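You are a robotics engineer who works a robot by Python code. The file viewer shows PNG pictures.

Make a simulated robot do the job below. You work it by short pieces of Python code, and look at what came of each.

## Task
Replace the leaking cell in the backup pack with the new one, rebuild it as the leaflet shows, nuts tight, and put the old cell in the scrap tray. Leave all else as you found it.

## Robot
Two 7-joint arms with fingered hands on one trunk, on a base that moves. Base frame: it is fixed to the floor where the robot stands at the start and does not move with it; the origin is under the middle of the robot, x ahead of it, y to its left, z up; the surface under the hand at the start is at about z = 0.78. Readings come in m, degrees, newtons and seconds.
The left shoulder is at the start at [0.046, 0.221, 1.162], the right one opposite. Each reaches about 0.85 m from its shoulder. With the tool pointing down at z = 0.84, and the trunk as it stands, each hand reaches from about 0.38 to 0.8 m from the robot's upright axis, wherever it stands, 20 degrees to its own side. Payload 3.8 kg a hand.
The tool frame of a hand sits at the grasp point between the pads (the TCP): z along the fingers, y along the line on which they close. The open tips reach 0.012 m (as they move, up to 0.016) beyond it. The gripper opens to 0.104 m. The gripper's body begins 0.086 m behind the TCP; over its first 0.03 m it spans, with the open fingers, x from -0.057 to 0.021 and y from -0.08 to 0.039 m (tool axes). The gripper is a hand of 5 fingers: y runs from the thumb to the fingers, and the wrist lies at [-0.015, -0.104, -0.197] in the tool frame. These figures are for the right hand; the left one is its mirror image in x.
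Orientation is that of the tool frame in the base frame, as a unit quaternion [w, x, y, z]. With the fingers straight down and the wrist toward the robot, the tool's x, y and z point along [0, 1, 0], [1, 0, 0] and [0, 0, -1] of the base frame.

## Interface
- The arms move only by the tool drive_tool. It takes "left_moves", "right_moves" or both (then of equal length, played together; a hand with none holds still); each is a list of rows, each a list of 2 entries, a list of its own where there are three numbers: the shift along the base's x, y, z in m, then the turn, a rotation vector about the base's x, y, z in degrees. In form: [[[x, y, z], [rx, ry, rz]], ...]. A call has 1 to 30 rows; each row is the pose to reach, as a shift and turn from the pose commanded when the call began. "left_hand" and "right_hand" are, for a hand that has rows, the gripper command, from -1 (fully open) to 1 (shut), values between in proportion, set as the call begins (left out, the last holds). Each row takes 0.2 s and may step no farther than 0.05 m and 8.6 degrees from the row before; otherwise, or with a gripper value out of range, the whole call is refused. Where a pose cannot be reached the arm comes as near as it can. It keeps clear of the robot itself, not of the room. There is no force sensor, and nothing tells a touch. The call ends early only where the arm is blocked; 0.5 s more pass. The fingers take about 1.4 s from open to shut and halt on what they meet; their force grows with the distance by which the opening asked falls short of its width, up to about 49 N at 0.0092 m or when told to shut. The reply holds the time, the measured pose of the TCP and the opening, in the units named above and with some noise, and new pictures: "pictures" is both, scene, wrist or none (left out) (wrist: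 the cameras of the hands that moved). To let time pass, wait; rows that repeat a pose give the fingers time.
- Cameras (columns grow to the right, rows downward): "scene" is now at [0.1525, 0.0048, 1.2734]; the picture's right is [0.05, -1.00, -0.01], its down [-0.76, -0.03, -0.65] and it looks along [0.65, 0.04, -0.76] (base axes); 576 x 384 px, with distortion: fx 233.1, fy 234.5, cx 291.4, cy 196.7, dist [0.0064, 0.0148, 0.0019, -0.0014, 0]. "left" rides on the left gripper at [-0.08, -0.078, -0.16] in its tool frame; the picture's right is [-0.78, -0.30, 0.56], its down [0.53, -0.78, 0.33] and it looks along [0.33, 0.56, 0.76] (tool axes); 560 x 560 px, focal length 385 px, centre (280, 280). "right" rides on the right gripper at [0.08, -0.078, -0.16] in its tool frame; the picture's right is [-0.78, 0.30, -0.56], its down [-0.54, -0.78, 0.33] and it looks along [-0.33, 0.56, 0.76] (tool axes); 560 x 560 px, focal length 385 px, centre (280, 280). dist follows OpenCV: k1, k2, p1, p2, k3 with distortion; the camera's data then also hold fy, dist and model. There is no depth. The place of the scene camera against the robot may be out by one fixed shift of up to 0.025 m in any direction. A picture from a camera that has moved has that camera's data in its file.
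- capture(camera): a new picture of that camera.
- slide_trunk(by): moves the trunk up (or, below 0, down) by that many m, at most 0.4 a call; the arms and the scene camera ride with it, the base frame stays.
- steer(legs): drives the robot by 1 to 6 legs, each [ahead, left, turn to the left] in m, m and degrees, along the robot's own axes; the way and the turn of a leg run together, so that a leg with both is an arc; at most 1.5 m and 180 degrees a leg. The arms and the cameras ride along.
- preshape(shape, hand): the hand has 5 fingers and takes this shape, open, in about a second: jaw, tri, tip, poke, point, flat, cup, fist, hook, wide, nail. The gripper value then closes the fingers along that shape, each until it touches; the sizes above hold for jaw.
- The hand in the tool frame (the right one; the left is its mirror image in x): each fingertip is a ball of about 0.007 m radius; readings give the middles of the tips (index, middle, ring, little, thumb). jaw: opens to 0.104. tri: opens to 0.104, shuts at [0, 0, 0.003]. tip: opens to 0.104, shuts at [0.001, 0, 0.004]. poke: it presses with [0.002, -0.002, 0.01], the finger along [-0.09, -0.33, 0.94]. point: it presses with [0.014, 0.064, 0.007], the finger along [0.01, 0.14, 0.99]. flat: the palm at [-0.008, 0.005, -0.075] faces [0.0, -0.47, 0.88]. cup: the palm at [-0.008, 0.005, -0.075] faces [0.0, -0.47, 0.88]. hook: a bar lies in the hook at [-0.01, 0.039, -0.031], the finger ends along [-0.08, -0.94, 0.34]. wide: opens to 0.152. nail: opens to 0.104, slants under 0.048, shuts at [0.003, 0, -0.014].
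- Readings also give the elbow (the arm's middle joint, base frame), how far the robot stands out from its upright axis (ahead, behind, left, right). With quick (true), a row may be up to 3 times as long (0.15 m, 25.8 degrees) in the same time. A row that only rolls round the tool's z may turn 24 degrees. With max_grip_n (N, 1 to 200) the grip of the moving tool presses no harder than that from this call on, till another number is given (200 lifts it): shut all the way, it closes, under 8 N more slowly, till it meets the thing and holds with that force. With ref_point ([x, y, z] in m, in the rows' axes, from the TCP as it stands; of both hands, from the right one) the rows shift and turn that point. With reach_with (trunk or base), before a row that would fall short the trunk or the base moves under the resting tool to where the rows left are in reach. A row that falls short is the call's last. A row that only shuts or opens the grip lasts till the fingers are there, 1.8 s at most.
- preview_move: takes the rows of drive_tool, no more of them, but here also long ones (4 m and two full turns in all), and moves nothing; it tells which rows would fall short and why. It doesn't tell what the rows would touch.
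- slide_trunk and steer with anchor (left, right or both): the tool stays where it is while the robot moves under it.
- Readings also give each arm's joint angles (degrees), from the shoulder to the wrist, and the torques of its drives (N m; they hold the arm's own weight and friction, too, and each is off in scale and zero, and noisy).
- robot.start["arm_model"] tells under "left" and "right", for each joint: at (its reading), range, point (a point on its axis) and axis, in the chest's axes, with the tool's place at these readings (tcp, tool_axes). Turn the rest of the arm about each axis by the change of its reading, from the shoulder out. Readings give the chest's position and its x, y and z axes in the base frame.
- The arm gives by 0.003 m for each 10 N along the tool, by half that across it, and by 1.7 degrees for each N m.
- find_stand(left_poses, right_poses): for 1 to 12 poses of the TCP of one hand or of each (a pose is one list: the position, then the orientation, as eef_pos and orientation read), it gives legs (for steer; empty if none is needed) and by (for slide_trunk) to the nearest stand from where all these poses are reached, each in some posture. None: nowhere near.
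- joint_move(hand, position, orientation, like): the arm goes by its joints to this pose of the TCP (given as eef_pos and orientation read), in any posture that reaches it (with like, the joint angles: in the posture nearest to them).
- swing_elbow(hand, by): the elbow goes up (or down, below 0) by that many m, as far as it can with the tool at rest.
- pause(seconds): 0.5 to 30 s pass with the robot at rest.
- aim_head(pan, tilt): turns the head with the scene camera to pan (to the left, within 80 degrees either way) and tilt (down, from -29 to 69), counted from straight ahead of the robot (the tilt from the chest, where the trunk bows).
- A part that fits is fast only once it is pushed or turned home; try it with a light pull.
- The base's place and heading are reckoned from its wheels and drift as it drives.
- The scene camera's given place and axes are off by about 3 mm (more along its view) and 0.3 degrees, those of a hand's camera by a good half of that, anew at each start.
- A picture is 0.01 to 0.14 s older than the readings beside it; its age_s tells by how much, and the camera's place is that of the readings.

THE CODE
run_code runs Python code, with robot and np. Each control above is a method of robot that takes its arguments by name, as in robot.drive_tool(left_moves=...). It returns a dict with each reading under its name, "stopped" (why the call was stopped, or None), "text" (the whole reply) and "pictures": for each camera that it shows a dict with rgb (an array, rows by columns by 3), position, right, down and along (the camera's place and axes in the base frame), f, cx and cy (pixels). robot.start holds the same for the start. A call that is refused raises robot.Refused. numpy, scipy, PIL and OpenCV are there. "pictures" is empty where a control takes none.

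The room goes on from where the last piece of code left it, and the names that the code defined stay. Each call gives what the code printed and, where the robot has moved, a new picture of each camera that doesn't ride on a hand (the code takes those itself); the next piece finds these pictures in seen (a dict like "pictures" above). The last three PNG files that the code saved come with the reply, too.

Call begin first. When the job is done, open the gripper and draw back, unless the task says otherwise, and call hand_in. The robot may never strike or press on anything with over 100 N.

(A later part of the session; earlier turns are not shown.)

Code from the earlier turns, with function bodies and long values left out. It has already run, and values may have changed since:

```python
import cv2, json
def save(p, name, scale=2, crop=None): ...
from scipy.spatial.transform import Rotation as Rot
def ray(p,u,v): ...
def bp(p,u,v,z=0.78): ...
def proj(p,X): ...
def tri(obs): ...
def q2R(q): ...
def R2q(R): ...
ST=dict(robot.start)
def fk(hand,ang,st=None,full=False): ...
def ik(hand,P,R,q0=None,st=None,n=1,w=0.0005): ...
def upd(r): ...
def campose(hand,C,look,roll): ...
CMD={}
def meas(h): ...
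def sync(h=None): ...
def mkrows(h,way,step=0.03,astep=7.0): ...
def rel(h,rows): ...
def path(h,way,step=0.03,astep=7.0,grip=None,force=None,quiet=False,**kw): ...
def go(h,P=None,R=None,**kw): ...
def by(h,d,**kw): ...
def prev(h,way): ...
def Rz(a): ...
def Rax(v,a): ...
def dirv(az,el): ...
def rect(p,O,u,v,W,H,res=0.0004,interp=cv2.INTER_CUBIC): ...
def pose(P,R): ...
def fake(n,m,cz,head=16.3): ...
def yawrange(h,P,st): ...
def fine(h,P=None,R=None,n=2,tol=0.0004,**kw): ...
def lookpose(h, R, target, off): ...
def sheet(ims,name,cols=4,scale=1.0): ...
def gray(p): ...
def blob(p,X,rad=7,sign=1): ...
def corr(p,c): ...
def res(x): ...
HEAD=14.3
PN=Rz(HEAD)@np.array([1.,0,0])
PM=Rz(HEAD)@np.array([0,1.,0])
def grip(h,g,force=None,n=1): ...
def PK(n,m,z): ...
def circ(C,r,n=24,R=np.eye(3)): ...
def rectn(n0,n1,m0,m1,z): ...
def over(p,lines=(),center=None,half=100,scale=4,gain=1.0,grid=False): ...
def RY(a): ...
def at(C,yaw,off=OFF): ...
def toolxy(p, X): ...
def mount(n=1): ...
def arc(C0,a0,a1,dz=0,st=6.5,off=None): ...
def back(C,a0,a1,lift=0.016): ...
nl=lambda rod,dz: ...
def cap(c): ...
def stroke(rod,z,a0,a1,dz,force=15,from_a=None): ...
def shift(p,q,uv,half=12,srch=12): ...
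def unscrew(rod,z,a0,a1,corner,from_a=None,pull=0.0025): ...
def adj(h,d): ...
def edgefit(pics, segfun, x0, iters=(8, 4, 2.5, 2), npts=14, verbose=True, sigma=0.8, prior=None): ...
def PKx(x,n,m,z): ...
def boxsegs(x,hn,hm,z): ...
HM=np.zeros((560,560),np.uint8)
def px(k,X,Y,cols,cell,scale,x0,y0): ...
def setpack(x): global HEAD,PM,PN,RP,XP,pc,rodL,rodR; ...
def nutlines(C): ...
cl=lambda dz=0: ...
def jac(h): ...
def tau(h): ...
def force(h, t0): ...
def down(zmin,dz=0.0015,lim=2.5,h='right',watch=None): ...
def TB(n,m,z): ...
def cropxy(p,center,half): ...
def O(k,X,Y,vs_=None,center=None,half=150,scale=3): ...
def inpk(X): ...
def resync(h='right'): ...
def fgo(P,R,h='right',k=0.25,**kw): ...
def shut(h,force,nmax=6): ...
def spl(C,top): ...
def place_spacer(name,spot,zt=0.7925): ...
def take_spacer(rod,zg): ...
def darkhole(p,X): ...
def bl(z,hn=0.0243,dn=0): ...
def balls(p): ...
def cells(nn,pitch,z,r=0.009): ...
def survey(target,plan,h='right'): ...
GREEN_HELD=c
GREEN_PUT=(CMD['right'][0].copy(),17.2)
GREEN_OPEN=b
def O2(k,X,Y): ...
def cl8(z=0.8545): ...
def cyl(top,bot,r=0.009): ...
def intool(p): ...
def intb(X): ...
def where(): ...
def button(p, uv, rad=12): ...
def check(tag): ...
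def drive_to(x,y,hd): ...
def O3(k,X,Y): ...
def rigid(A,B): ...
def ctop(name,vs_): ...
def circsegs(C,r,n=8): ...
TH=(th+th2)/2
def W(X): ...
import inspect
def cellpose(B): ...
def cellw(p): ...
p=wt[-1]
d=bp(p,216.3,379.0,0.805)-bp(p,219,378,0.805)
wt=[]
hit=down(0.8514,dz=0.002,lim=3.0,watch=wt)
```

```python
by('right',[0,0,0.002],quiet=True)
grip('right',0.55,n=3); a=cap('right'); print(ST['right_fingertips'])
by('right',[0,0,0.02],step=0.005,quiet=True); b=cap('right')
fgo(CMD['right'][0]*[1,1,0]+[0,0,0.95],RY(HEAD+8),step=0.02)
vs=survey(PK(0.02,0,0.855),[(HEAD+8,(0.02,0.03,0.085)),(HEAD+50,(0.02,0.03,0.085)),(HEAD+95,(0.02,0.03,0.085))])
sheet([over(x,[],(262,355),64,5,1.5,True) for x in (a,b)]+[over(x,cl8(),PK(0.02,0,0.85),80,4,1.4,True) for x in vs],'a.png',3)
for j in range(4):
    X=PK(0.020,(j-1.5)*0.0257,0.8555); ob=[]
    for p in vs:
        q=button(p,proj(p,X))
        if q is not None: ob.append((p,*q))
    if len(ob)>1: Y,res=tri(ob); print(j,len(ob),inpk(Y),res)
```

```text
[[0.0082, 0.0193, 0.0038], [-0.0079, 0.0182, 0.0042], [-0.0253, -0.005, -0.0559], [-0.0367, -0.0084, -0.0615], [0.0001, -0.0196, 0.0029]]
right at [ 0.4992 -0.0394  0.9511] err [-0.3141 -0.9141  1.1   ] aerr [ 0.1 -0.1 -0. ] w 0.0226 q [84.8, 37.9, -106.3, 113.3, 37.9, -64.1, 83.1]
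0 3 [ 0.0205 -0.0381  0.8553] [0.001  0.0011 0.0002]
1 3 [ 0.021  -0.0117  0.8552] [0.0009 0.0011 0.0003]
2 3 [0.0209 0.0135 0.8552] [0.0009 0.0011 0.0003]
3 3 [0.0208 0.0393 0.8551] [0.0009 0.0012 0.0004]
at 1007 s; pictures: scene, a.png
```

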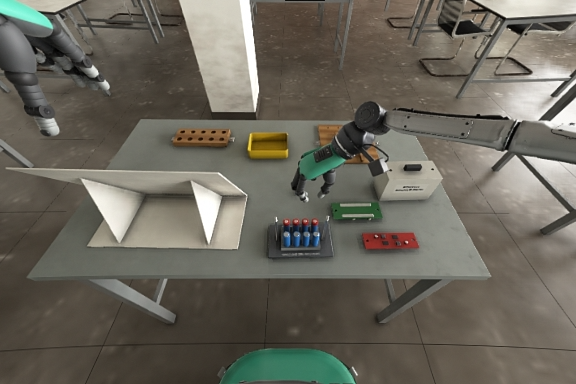

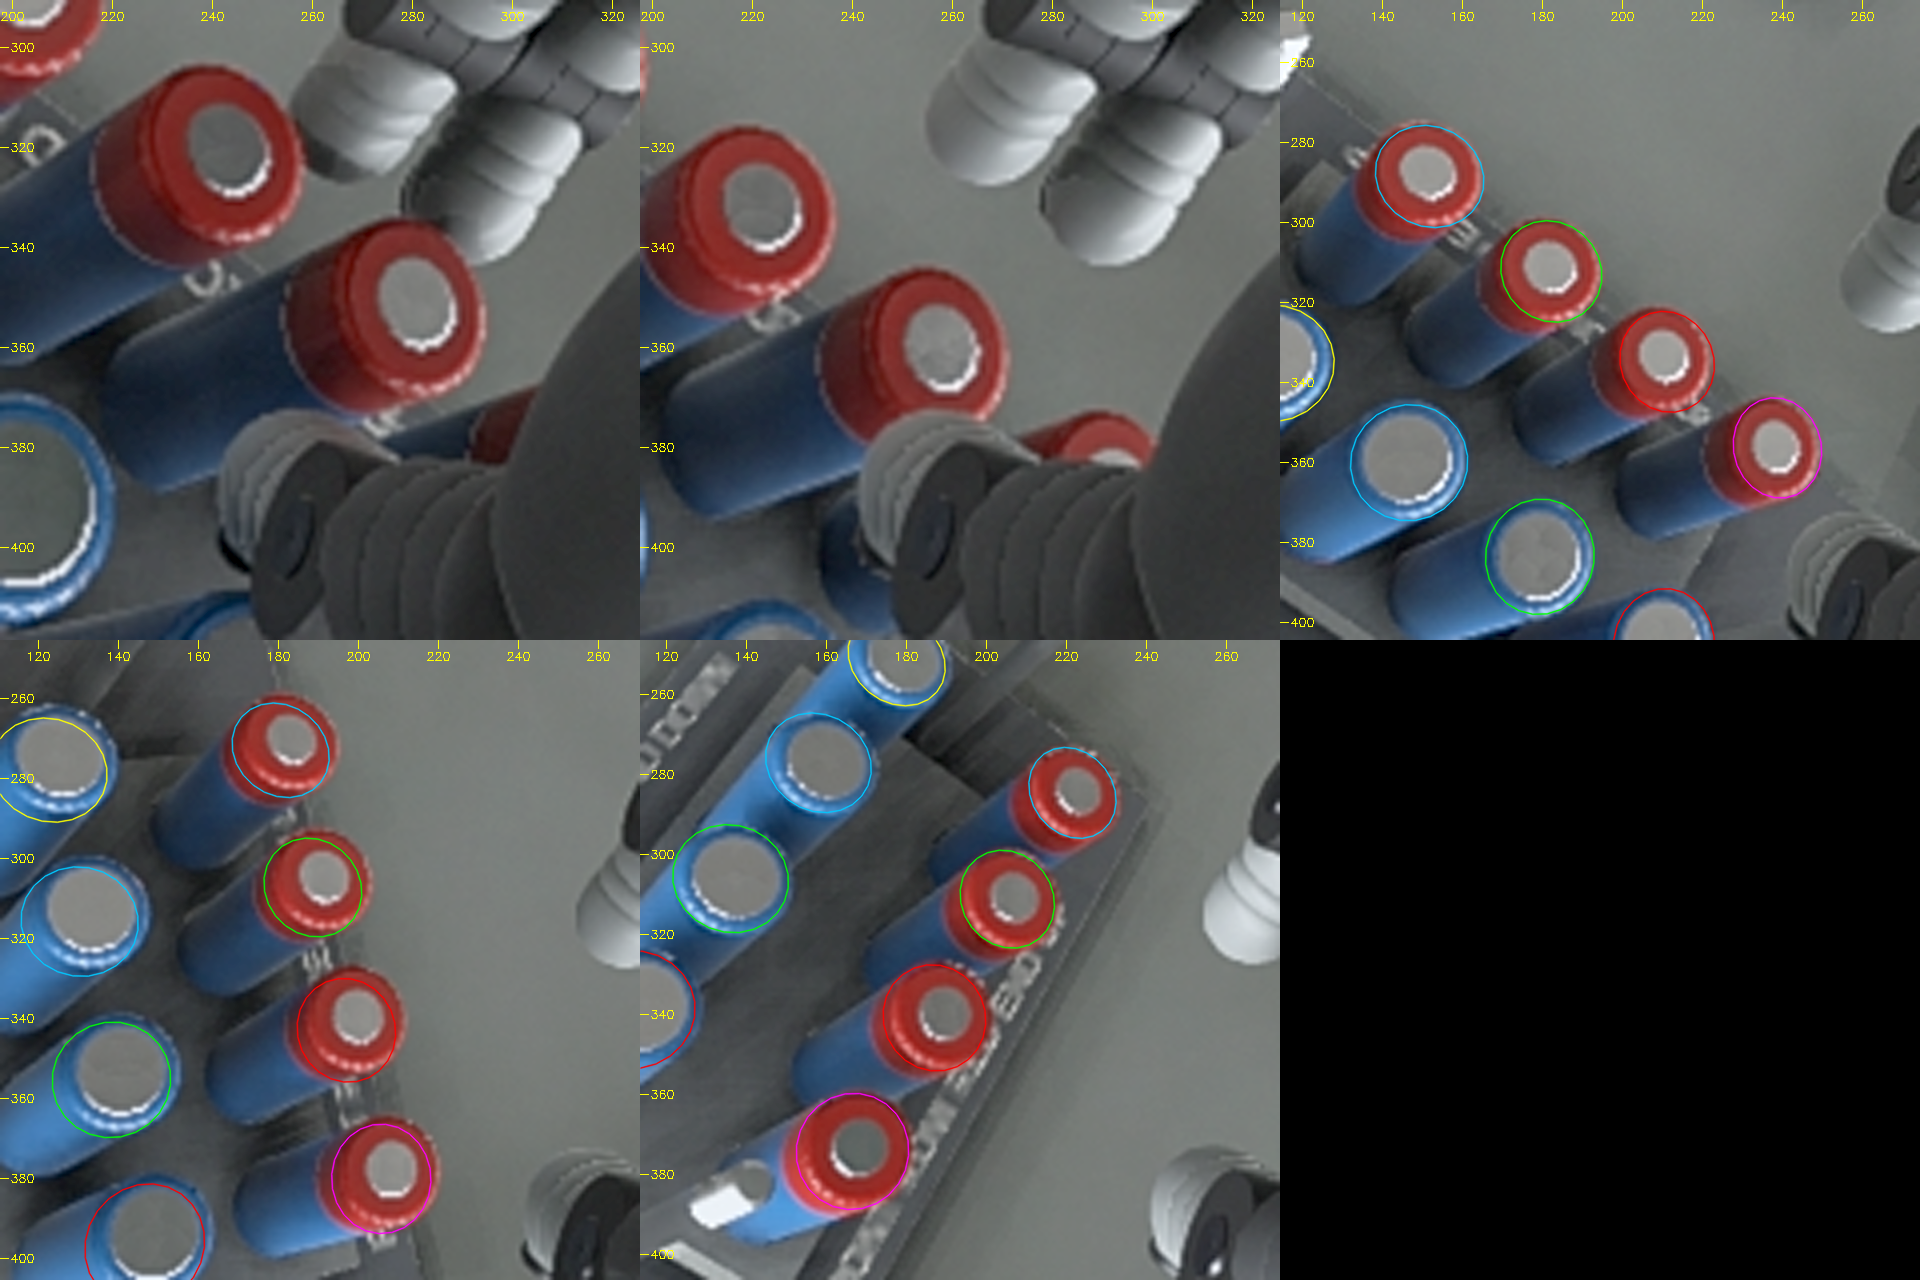

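```python
GP=W(GREEN_PUT[0]); GY=GREEN_PUT[1]+TH; print(GP,GY)
fgo(CMD['right'][0]*[1,1,0]+[0,0,0.96],RY(HEAD),quiet=True)
grip('right',-0.27,n=2)
fgo([GP[0],GP[1],0.96],RY(GY))
vg=survey(GP,[(GY,(0.0,0.0,0.10)),(GY+45,(0.02,0.02,0.10)),(GY+90,(0.02,0.02,0.10)),(GY,(0.03,0.03,0.06))])
def brd(x,hn,z,hm=0.075): 
    c=[PKx(x,-hn,-hm,z),PKx(x,hn,-hm,z),PKx(x,hn,hm,z),PKx(x,-hn,hm,z),PKx(x,-hn,-hm,z)]
    return [np.array(c),circ(PKx(x,0,0.065,z),0.004),circ(PKx(x,0,-0.065,z),0.004)]
xg=np.array([GP[0]-0.002*np.cos(np.radians(GY)),GP[1]-0.002*np.sin(np.radians(GY)),np.radians(GY)])
sheet([over(p,brd(xg,0.028,0.7975),GP,150,3,1.3,True) for p in vg],'a.png',2)
sheet([GREEN_HELD,GREEN_OPEN],'b.png',2,1.7)
```

```text
[ 0.6245 -0.1773  0.7976] 18.481755023442155
right at [ 0.6235 -0.179   0.9589] err [-0.9781 -1.6583 -1.1   ] aerr [ 0.1  0.2 -0.2] w 0.065 q [95.0, 54.1, -115.3, 102.8, 49.9, -47.0, 68.3]
at 1021 s; pictures: scene, a.png, b.png
```

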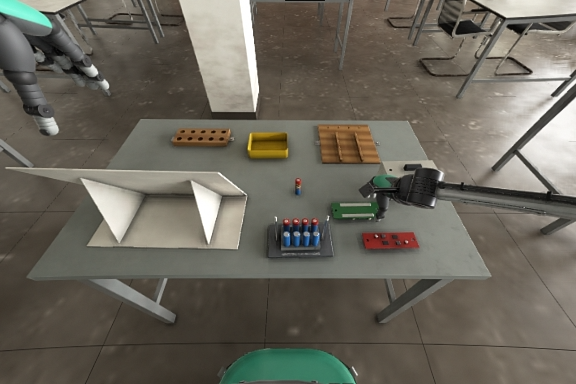

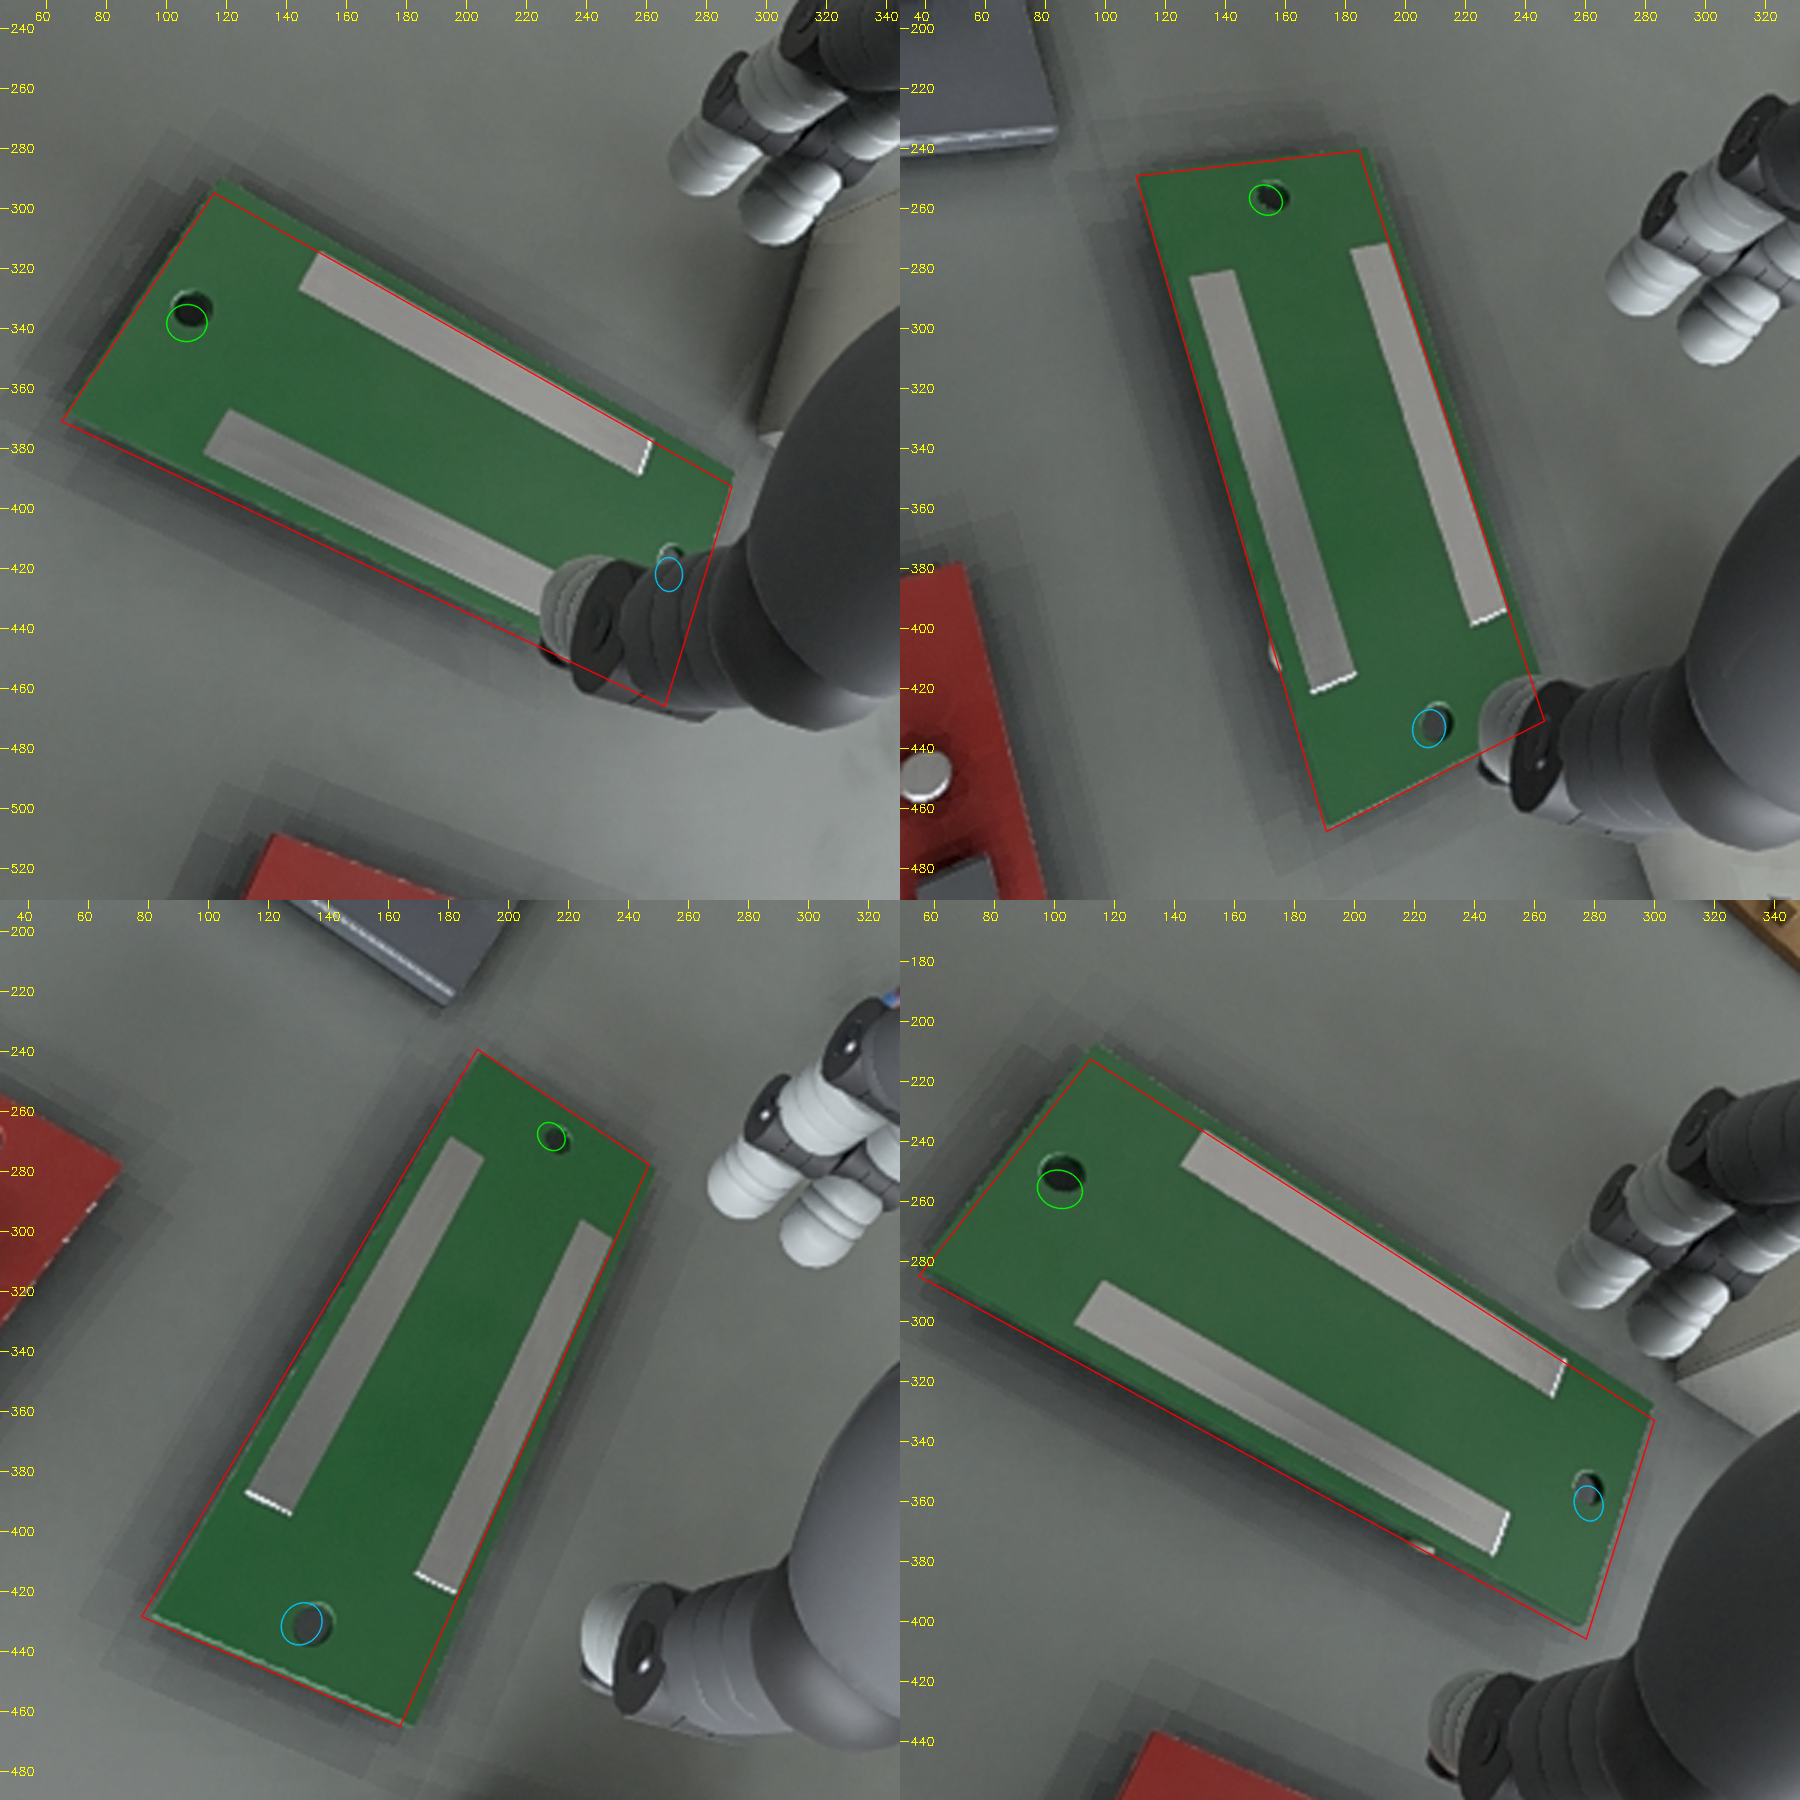

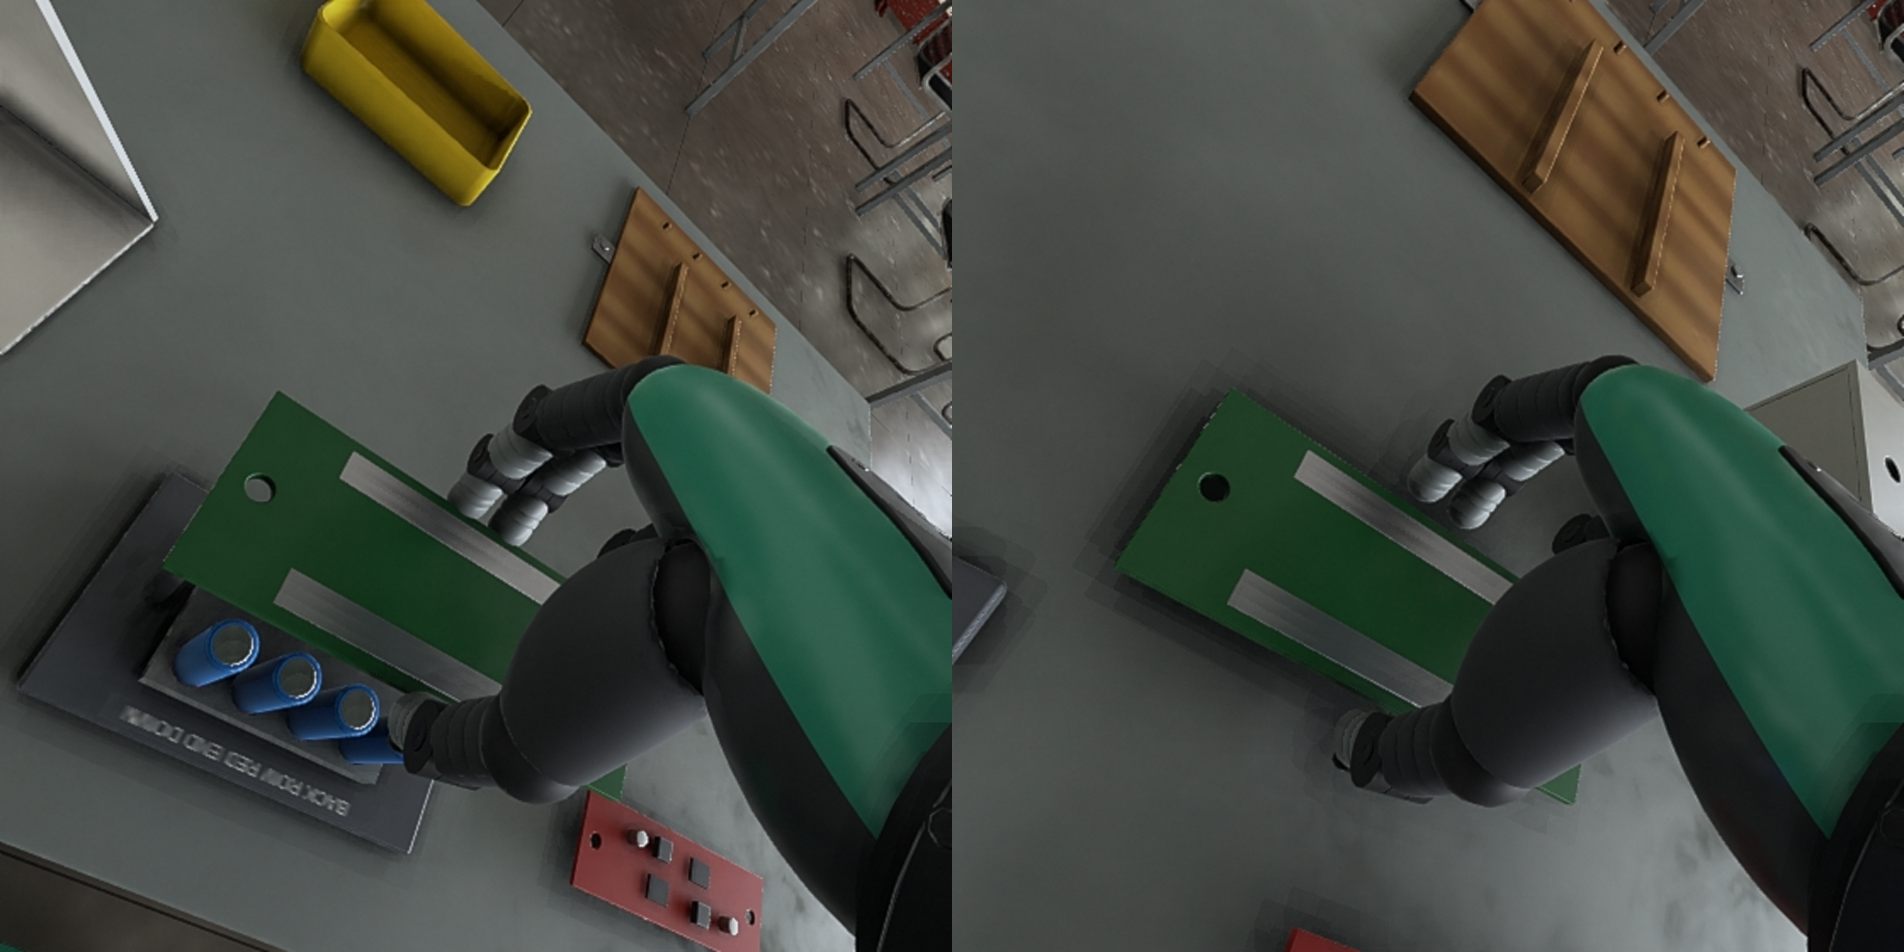

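```python
xg=edgefit(vg,lambda x,p:boxsegs(x,0.028,0.075,x[3]),list(xg)+[0.7975])
print(np.degrees(xg[2]))
# the board in the tool frame as it was held before
gh=dict(intool(GREEN_HELD),mask=HM)
def segs_t(x,hn=0.028):
    R=Rot.from_rotvec([x[4],x[5],x[2]]).as_matrix(); C=np.array([x[0],x[1],x[3]])
    c=[C+R@np.array(v) for v in ([0.075,-hn,0],[0.075,hn,0],[-0.075,hn,0],[-0.075,-hn,0])]
    return c,[C+R@np.array([s*0.065,0,0]) for s in (1,-1)],R
def tl(x,hn=0.028):
    c,h,R=segs_t(x,hn); return [np.array(c+[c[0]]),circ(h[0],0.004,R=R),circ(h[1],0.004,R=R)]
x0=np.array([0,-0.001,0,0.0025,0,0])
GY=np.degrees(xg[2]); GC=np.array([xg[0],xg[1],0.800])
OG=np.array([0,-0.001,0])
fgo(*at(GC+[0,0,0.04],GY,OG)); fgo(*at(GC+[0,0,0.0],GY,OG),step=0.01)
a=cap('right'); print(ST['right_fingertips'])
sheet([over(intool(q),tl(x0),(230,350),150,3,1.3,True) for q in (GREEN_HELD,a)],'a.png',2)
for uv in ((153,287),(168,236),(103,330),(205,273),(167,346)): print(uv,shift(GREEN_HELD,a,uv,half=9,srch=8))
```

```text
edgefit [ 0.6234 -0.1763  0.3215  0.7958] n 157 med res 0.52
18.420446000456813
right at [ 0.6234 -0.1762  0.8388] err [-0.9148 -0.2105 -1.2   ] aerr [-0.   0.2 -0. ] w 0.065 q [73.2, 47.7, -107.0, 89.6, 34.3, -40.3, 73.8]
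right at [ 0.6251 -0.1758  0.7995] err [ 0.7852  0.1895 -0.5   ] aerr [ 0.1  0.1 -0. ] w 0.065 q [68.0, 44.1, -106.2, 82.9, 30.3, -36.7, 76.1]
[[0.0076, 0.0405, 0.0041], [-0.0093, 0.0402, 0.004], [-0.0246, -0.0079, -0.0553], [-0.0367, -0.0084, -0.0615], [0.0003, -0.0411, 0.0023]]
(153, 287) (array([-5.5344,  8.    ]), 0.5240224003791809)
(168, 236) (array([ 8.    , -3.4054]), 0.8592290878295898)
(103, 330) (array([8.    , 2.6856]), 0.38283538818359375)
(205, 273) (array([3.0422, 0.4317]), 0.9842386245727539)
(167, 346) (array([3.2871, 1.0407]), 0.9853018522262573)
at 1023 s; pictures: scene, a.png
```

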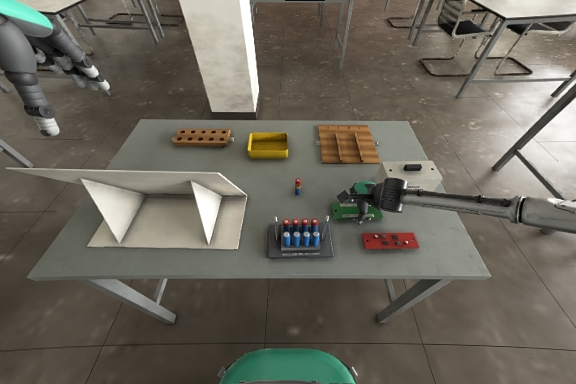

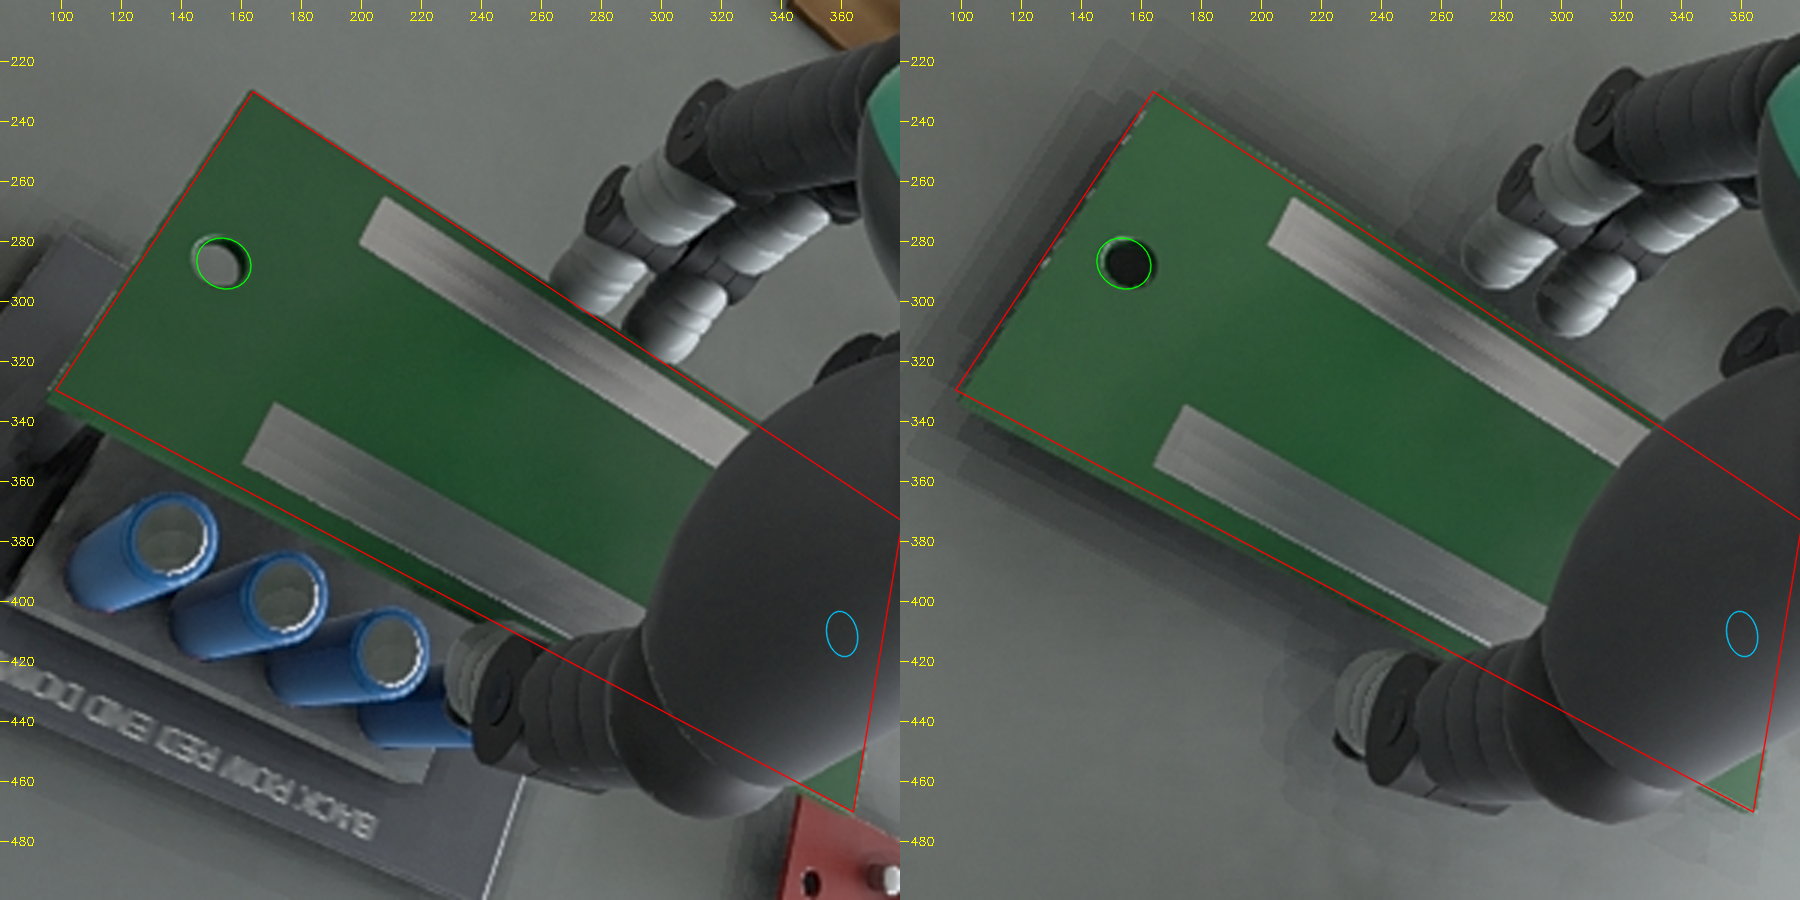

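```python
by('right',CMD['right'][1]@np.array([-0.001,0,0])+[0,0,0.0003],quiet=True)
shut('right',5); b=cap('right')
by('right',[0,0,0.006],step=0.003); c=cap('right'); print(ST['right_fingertips'])
sheet([over(intool(q),tl(x0),(230,350),150,3,1.3,True) for q in (b,c)],'a.png',2)
for q in (b,c):
    for uv in ((205,273),(167,346)): print(uv,shift(GREEN_HELD,q,uv,half=9,srch=8))
```

```text
shut 1 0.0537 [[0.0086, 0.034, 0.004], [-0.0086, 0.0339, 0.0044], [-0.0249, -0.0061, -0.0632], [-0.0371, -0.006, -0.0688], [0.0, -0.0364, 0.0031]]
right at [ 0.6246 -0.1769  0.8064] err [-0.2269 -0.0091  0.2254] aerr [ 0.1 -0.1 -0. ] w 0.0537 q [68.7, 44.9, -106.0, 83.9, 30.9, -37.3, 75.5]
[[0.0086, 0.034, 0.004], [-0.0086, 0.0339, 0.0044], [-0.0249, -0.0055, -0.0637], [-0.0371, -0.006, -0.0688], [0.0, -0.0364, 0.0031]]
(205, 273) (array([ 1.1815, -1.4902]), 0.9790835976600647)
(167, 346) (array([ 1.7535, -2.0226]), 0.9871756434440613)
(205, 273) (array([ 0.9622, -1.2771]), 0.9929499626159668)
(167, 346) (array([ 1.1192, -1.1813]), 0.9898834824562073)
at 1027 s; pictures: scene, a.png
```

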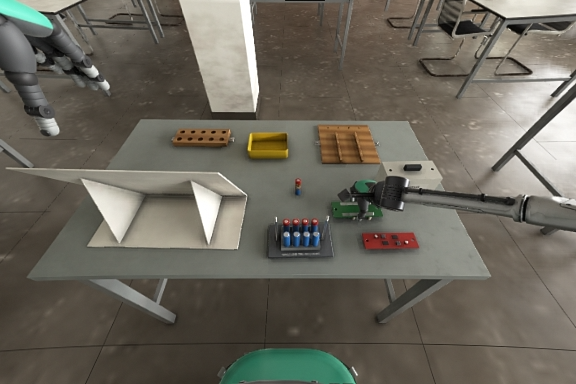

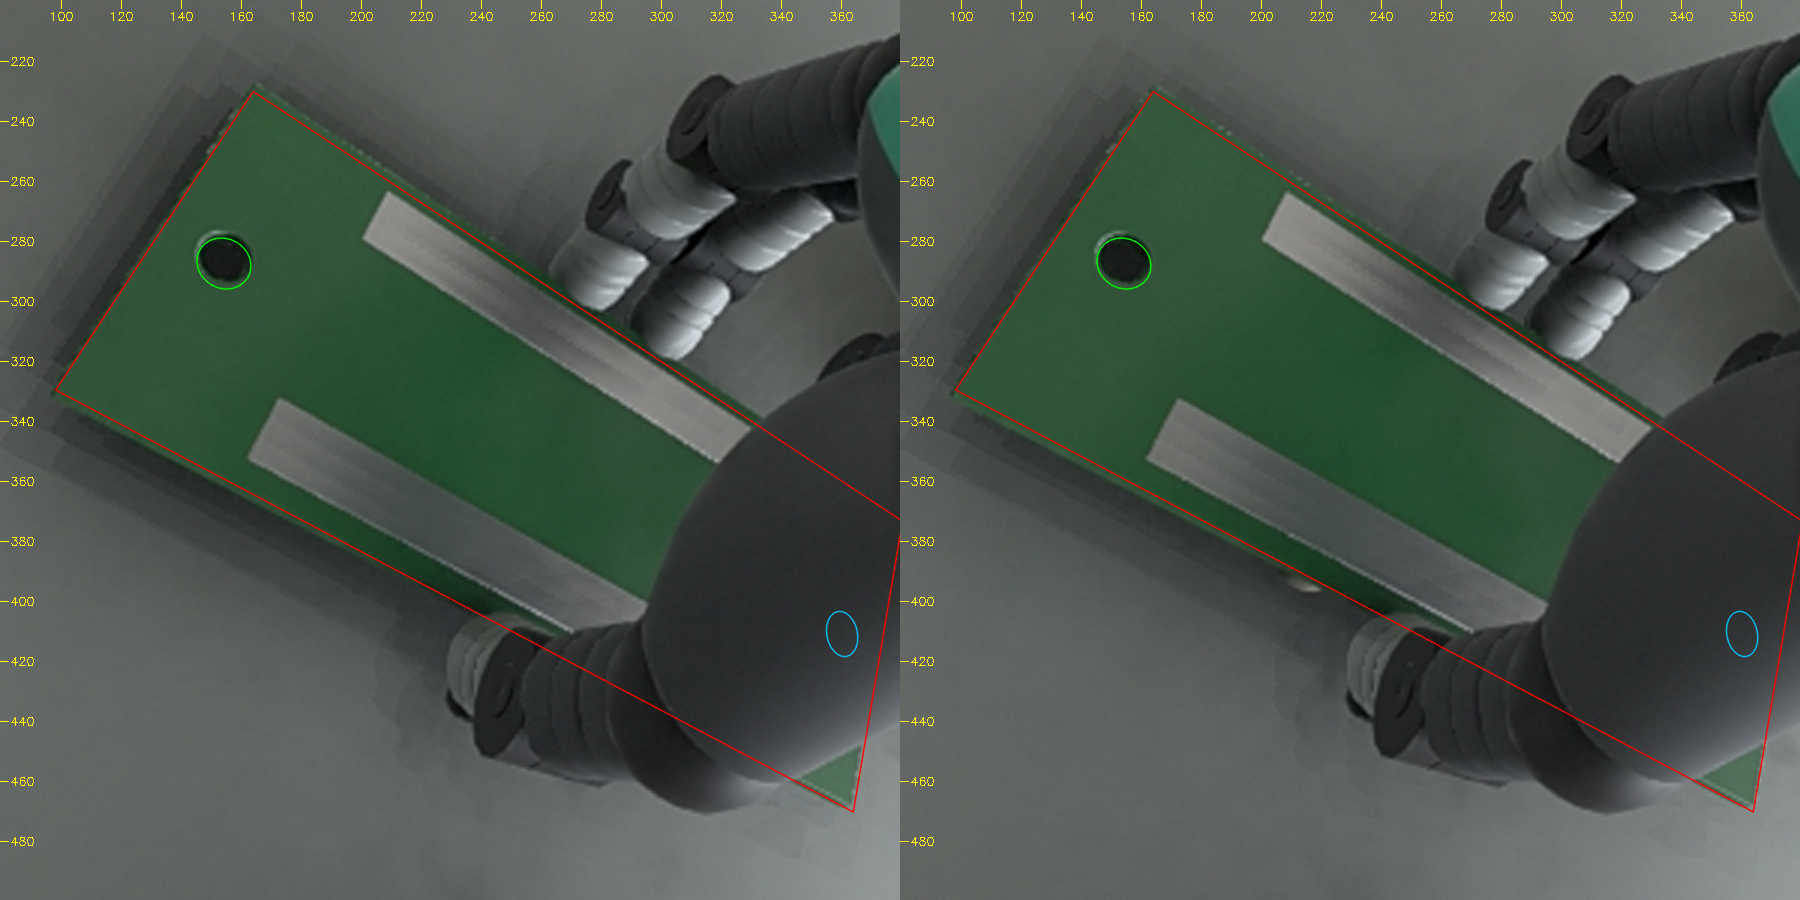

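```python
by('right',[0,0,0.03],step=0.008,quiet=True); fgo(CMD['right'][0]*[1,1,0]+[0,0,0.95],CMD['right'][1],step=0.02)
c=cap('right'); print(ST['right_fingertips'])
import types
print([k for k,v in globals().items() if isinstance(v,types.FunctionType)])
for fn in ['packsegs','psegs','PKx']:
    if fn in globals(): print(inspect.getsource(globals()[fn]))
sheet([over(intool(c),tl(x0),(230,350),150,3,1.3,True),HM.astype(np.uint8)[...,None].repeat(3,2)*128+c['rgb']//2],'a.png',2)
```

```text
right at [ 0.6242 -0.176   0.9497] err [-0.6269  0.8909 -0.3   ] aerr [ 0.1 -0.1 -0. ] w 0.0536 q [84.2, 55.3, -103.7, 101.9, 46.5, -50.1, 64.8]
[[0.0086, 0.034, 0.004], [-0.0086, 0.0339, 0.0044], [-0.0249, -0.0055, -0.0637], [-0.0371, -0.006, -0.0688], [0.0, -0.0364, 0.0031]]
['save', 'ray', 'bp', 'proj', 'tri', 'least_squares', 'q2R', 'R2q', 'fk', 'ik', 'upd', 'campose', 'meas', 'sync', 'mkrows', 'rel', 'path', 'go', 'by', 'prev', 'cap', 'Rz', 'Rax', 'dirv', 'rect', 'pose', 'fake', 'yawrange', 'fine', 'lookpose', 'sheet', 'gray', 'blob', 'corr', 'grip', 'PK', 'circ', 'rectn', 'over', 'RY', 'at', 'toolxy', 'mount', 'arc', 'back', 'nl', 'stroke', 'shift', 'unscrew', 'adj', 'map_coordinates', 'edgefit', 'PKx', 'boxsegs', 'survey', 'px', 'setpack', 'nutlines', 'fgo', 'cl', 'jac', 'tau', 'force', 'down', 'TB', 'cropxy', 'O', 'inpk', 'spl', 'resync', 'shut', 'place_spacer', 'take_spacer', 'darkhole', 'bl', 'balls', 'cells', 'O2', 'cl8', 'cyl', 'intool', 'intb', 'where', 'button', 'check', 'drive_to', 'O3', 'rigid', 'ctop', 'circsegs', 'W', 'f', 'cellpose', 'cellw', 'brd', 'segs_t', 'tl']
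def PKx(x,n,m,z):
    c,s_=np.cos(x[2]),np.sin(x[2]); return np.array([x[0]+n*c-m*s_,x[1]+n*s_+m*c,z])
at 1029 s; pictures: scene, a.png
```

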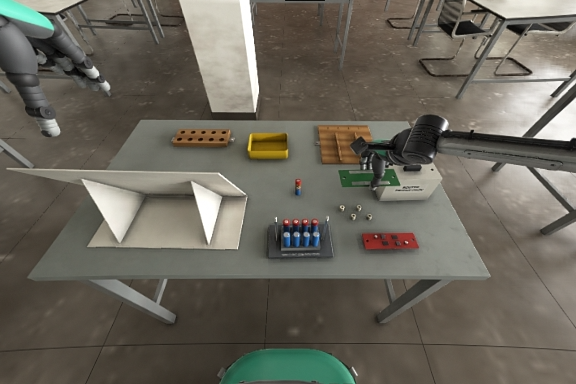

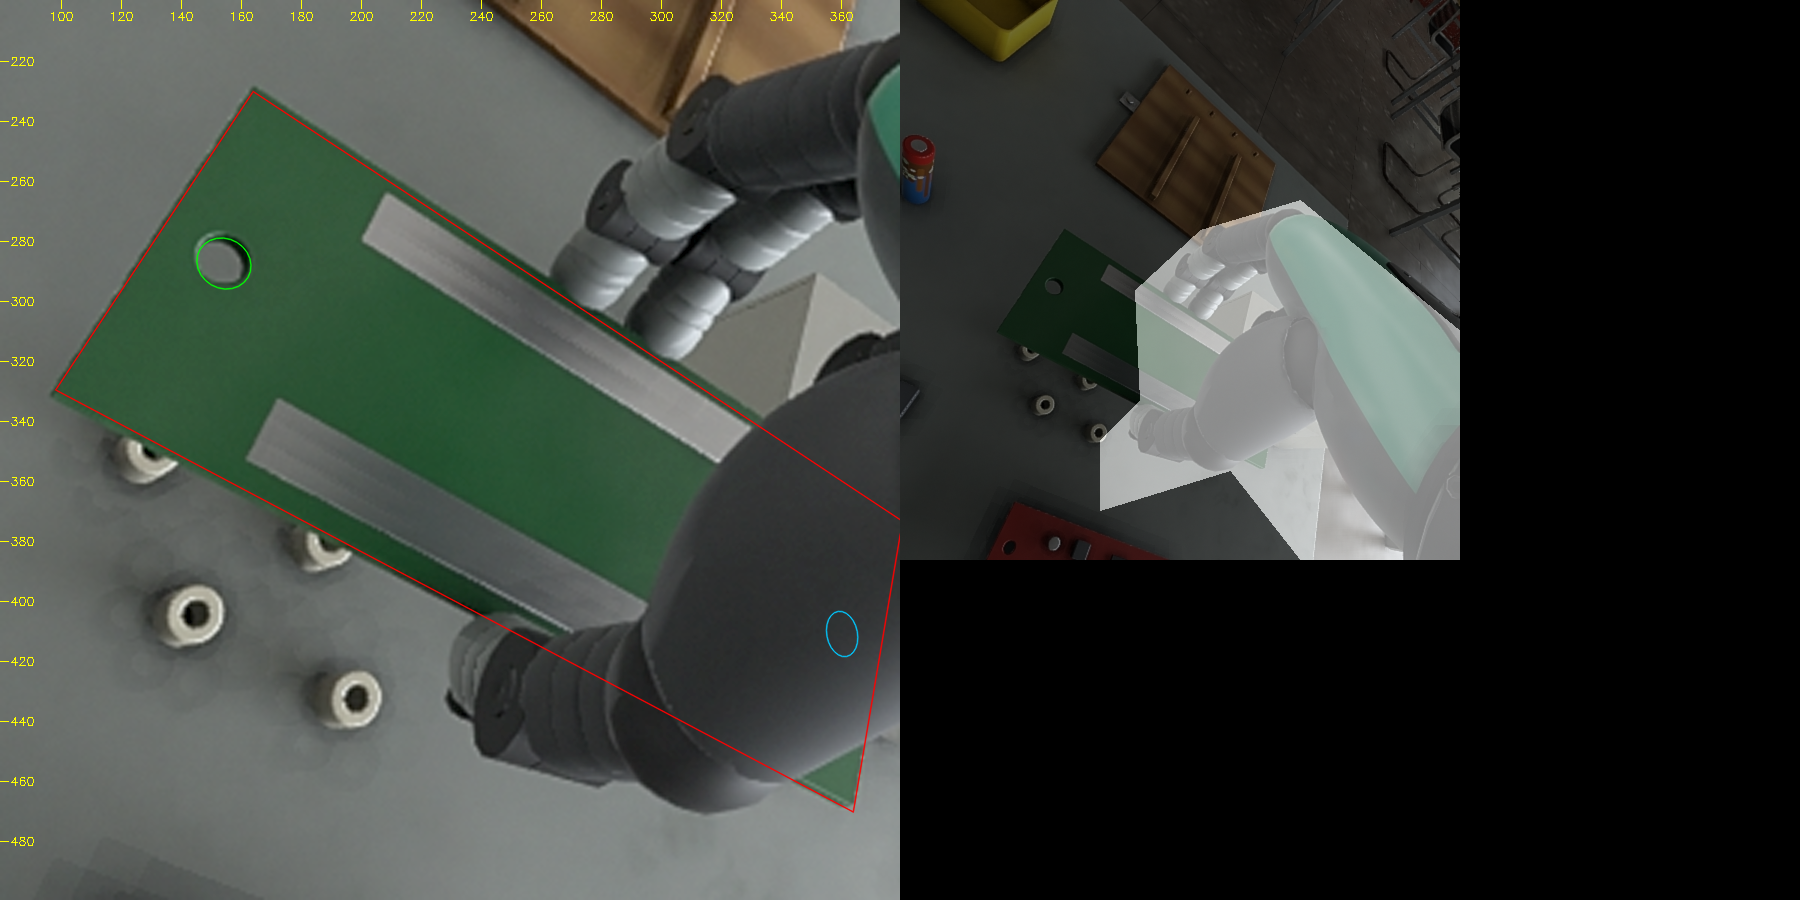

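```python
M2=np.zeros((560,560),np.uint8)
cv2.fillPoly(M2,[np.array([[222,398],[290,395],[300,360],[330,335],[345,310],[400,300],[560,300],[560,560],[380,560],[372,445],[340,466],[320,478],[222,455]])],1)
cv2.fillPoly(M2,[np.array([[255,295],[265,260],[310,210],[420,190],[420,300],[320,335],[300,335]])],1)
M2=M2.astype(bool)
def fitboard(p,hn,x0,th=0.0016,verbose=True):
    q=dict(intool(p),mask=M2)
    def sg(x,p):
        c,h,R=segs_t(x,x[6]); dz=R@np.array([0,0,th])
        return [(c[0],c[1]),(c[1],c[2]),(c[2],c[3]),(c[3]+dz,c[0]+dz)]+[(a,b) for a,b in zip(circ(h[0],x[7],8,R)[:-1],circ(h[0],x[7],8,R)[1:])][:0]
    pr=lambda x:[(x[3]-0.0028)/0.0004,x[4]/0.006,x[5]/0.006,(x[6]-hn)/0.0003,(x[7]-0.0042)/0.0003]
    return edgefit([q],sg,list(x0[:6])+[hn,0.0042],iters=(5,3,2,2),npts=40,prior=pr,verbose=verbose)
xb=fitboard(c,0.029,x0); print(np.degrees(xb[[2,4,5]]))
def boardpose(xb,z,dn=0,dm=0,dyaw=0):
    # tool pose that puts the board's middle over the pack's, its top at z
    R=RY(HEAD+np.degrees(xb[2])+dyaw); C=np.array([xb[0],xb[1],xb[3]])
    return PK(dn,dm,z)-R@C,R
P,R=boardpose(xb,0.935); print(P, R@Rot.from_rotvec([xb[4],xb[5],xb[2]]).as_matrix()[:,0],PM)
fgo(P+[0,0,0.015],R,step=0.02); fgo(P,R); a=cap('right')
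sheet([over(intool(c),tl(xb,xb[6]),(230,350),150,3,1.3,True),over(a,cl8()+[circ(PK(0,0.065,0.906),0.003)],(180,380),150,3,1.3,True)],'a.png',2)
```

```text
edgefit [ 0.0004 -0.0001 -0.004   0.0028  0.0005 -0.0052  0.0289  0.0042] n 74 med res 0.03
[-0.2284  0.0282 -0.2971]
[ 0.4788 -0.0359  0.9378] [-0.3162  0.9487 -0.0052] [-0.3162  0.9487  0.    ]
right at [ 0.4784 -0.0354  0.9546] err [-0.4201  0.5459  1.8104] aerr [ 0.1 -0.1  0.2] w 0.0539 q [81.0, 35.5, -102.2, 115.9, 35.7, -75.0, 91.0]
right at [ 0.4784 -0.036   0.9376] err [-0.4201 -0.0541 -0.1896] aerr [0.2 0.  0.2] w 0.0539 q [79.9, 34.9, -104.0, 114.4, 33.9, -73.3, 92.1]
at 1033 s; pictures: scene, a.png
```

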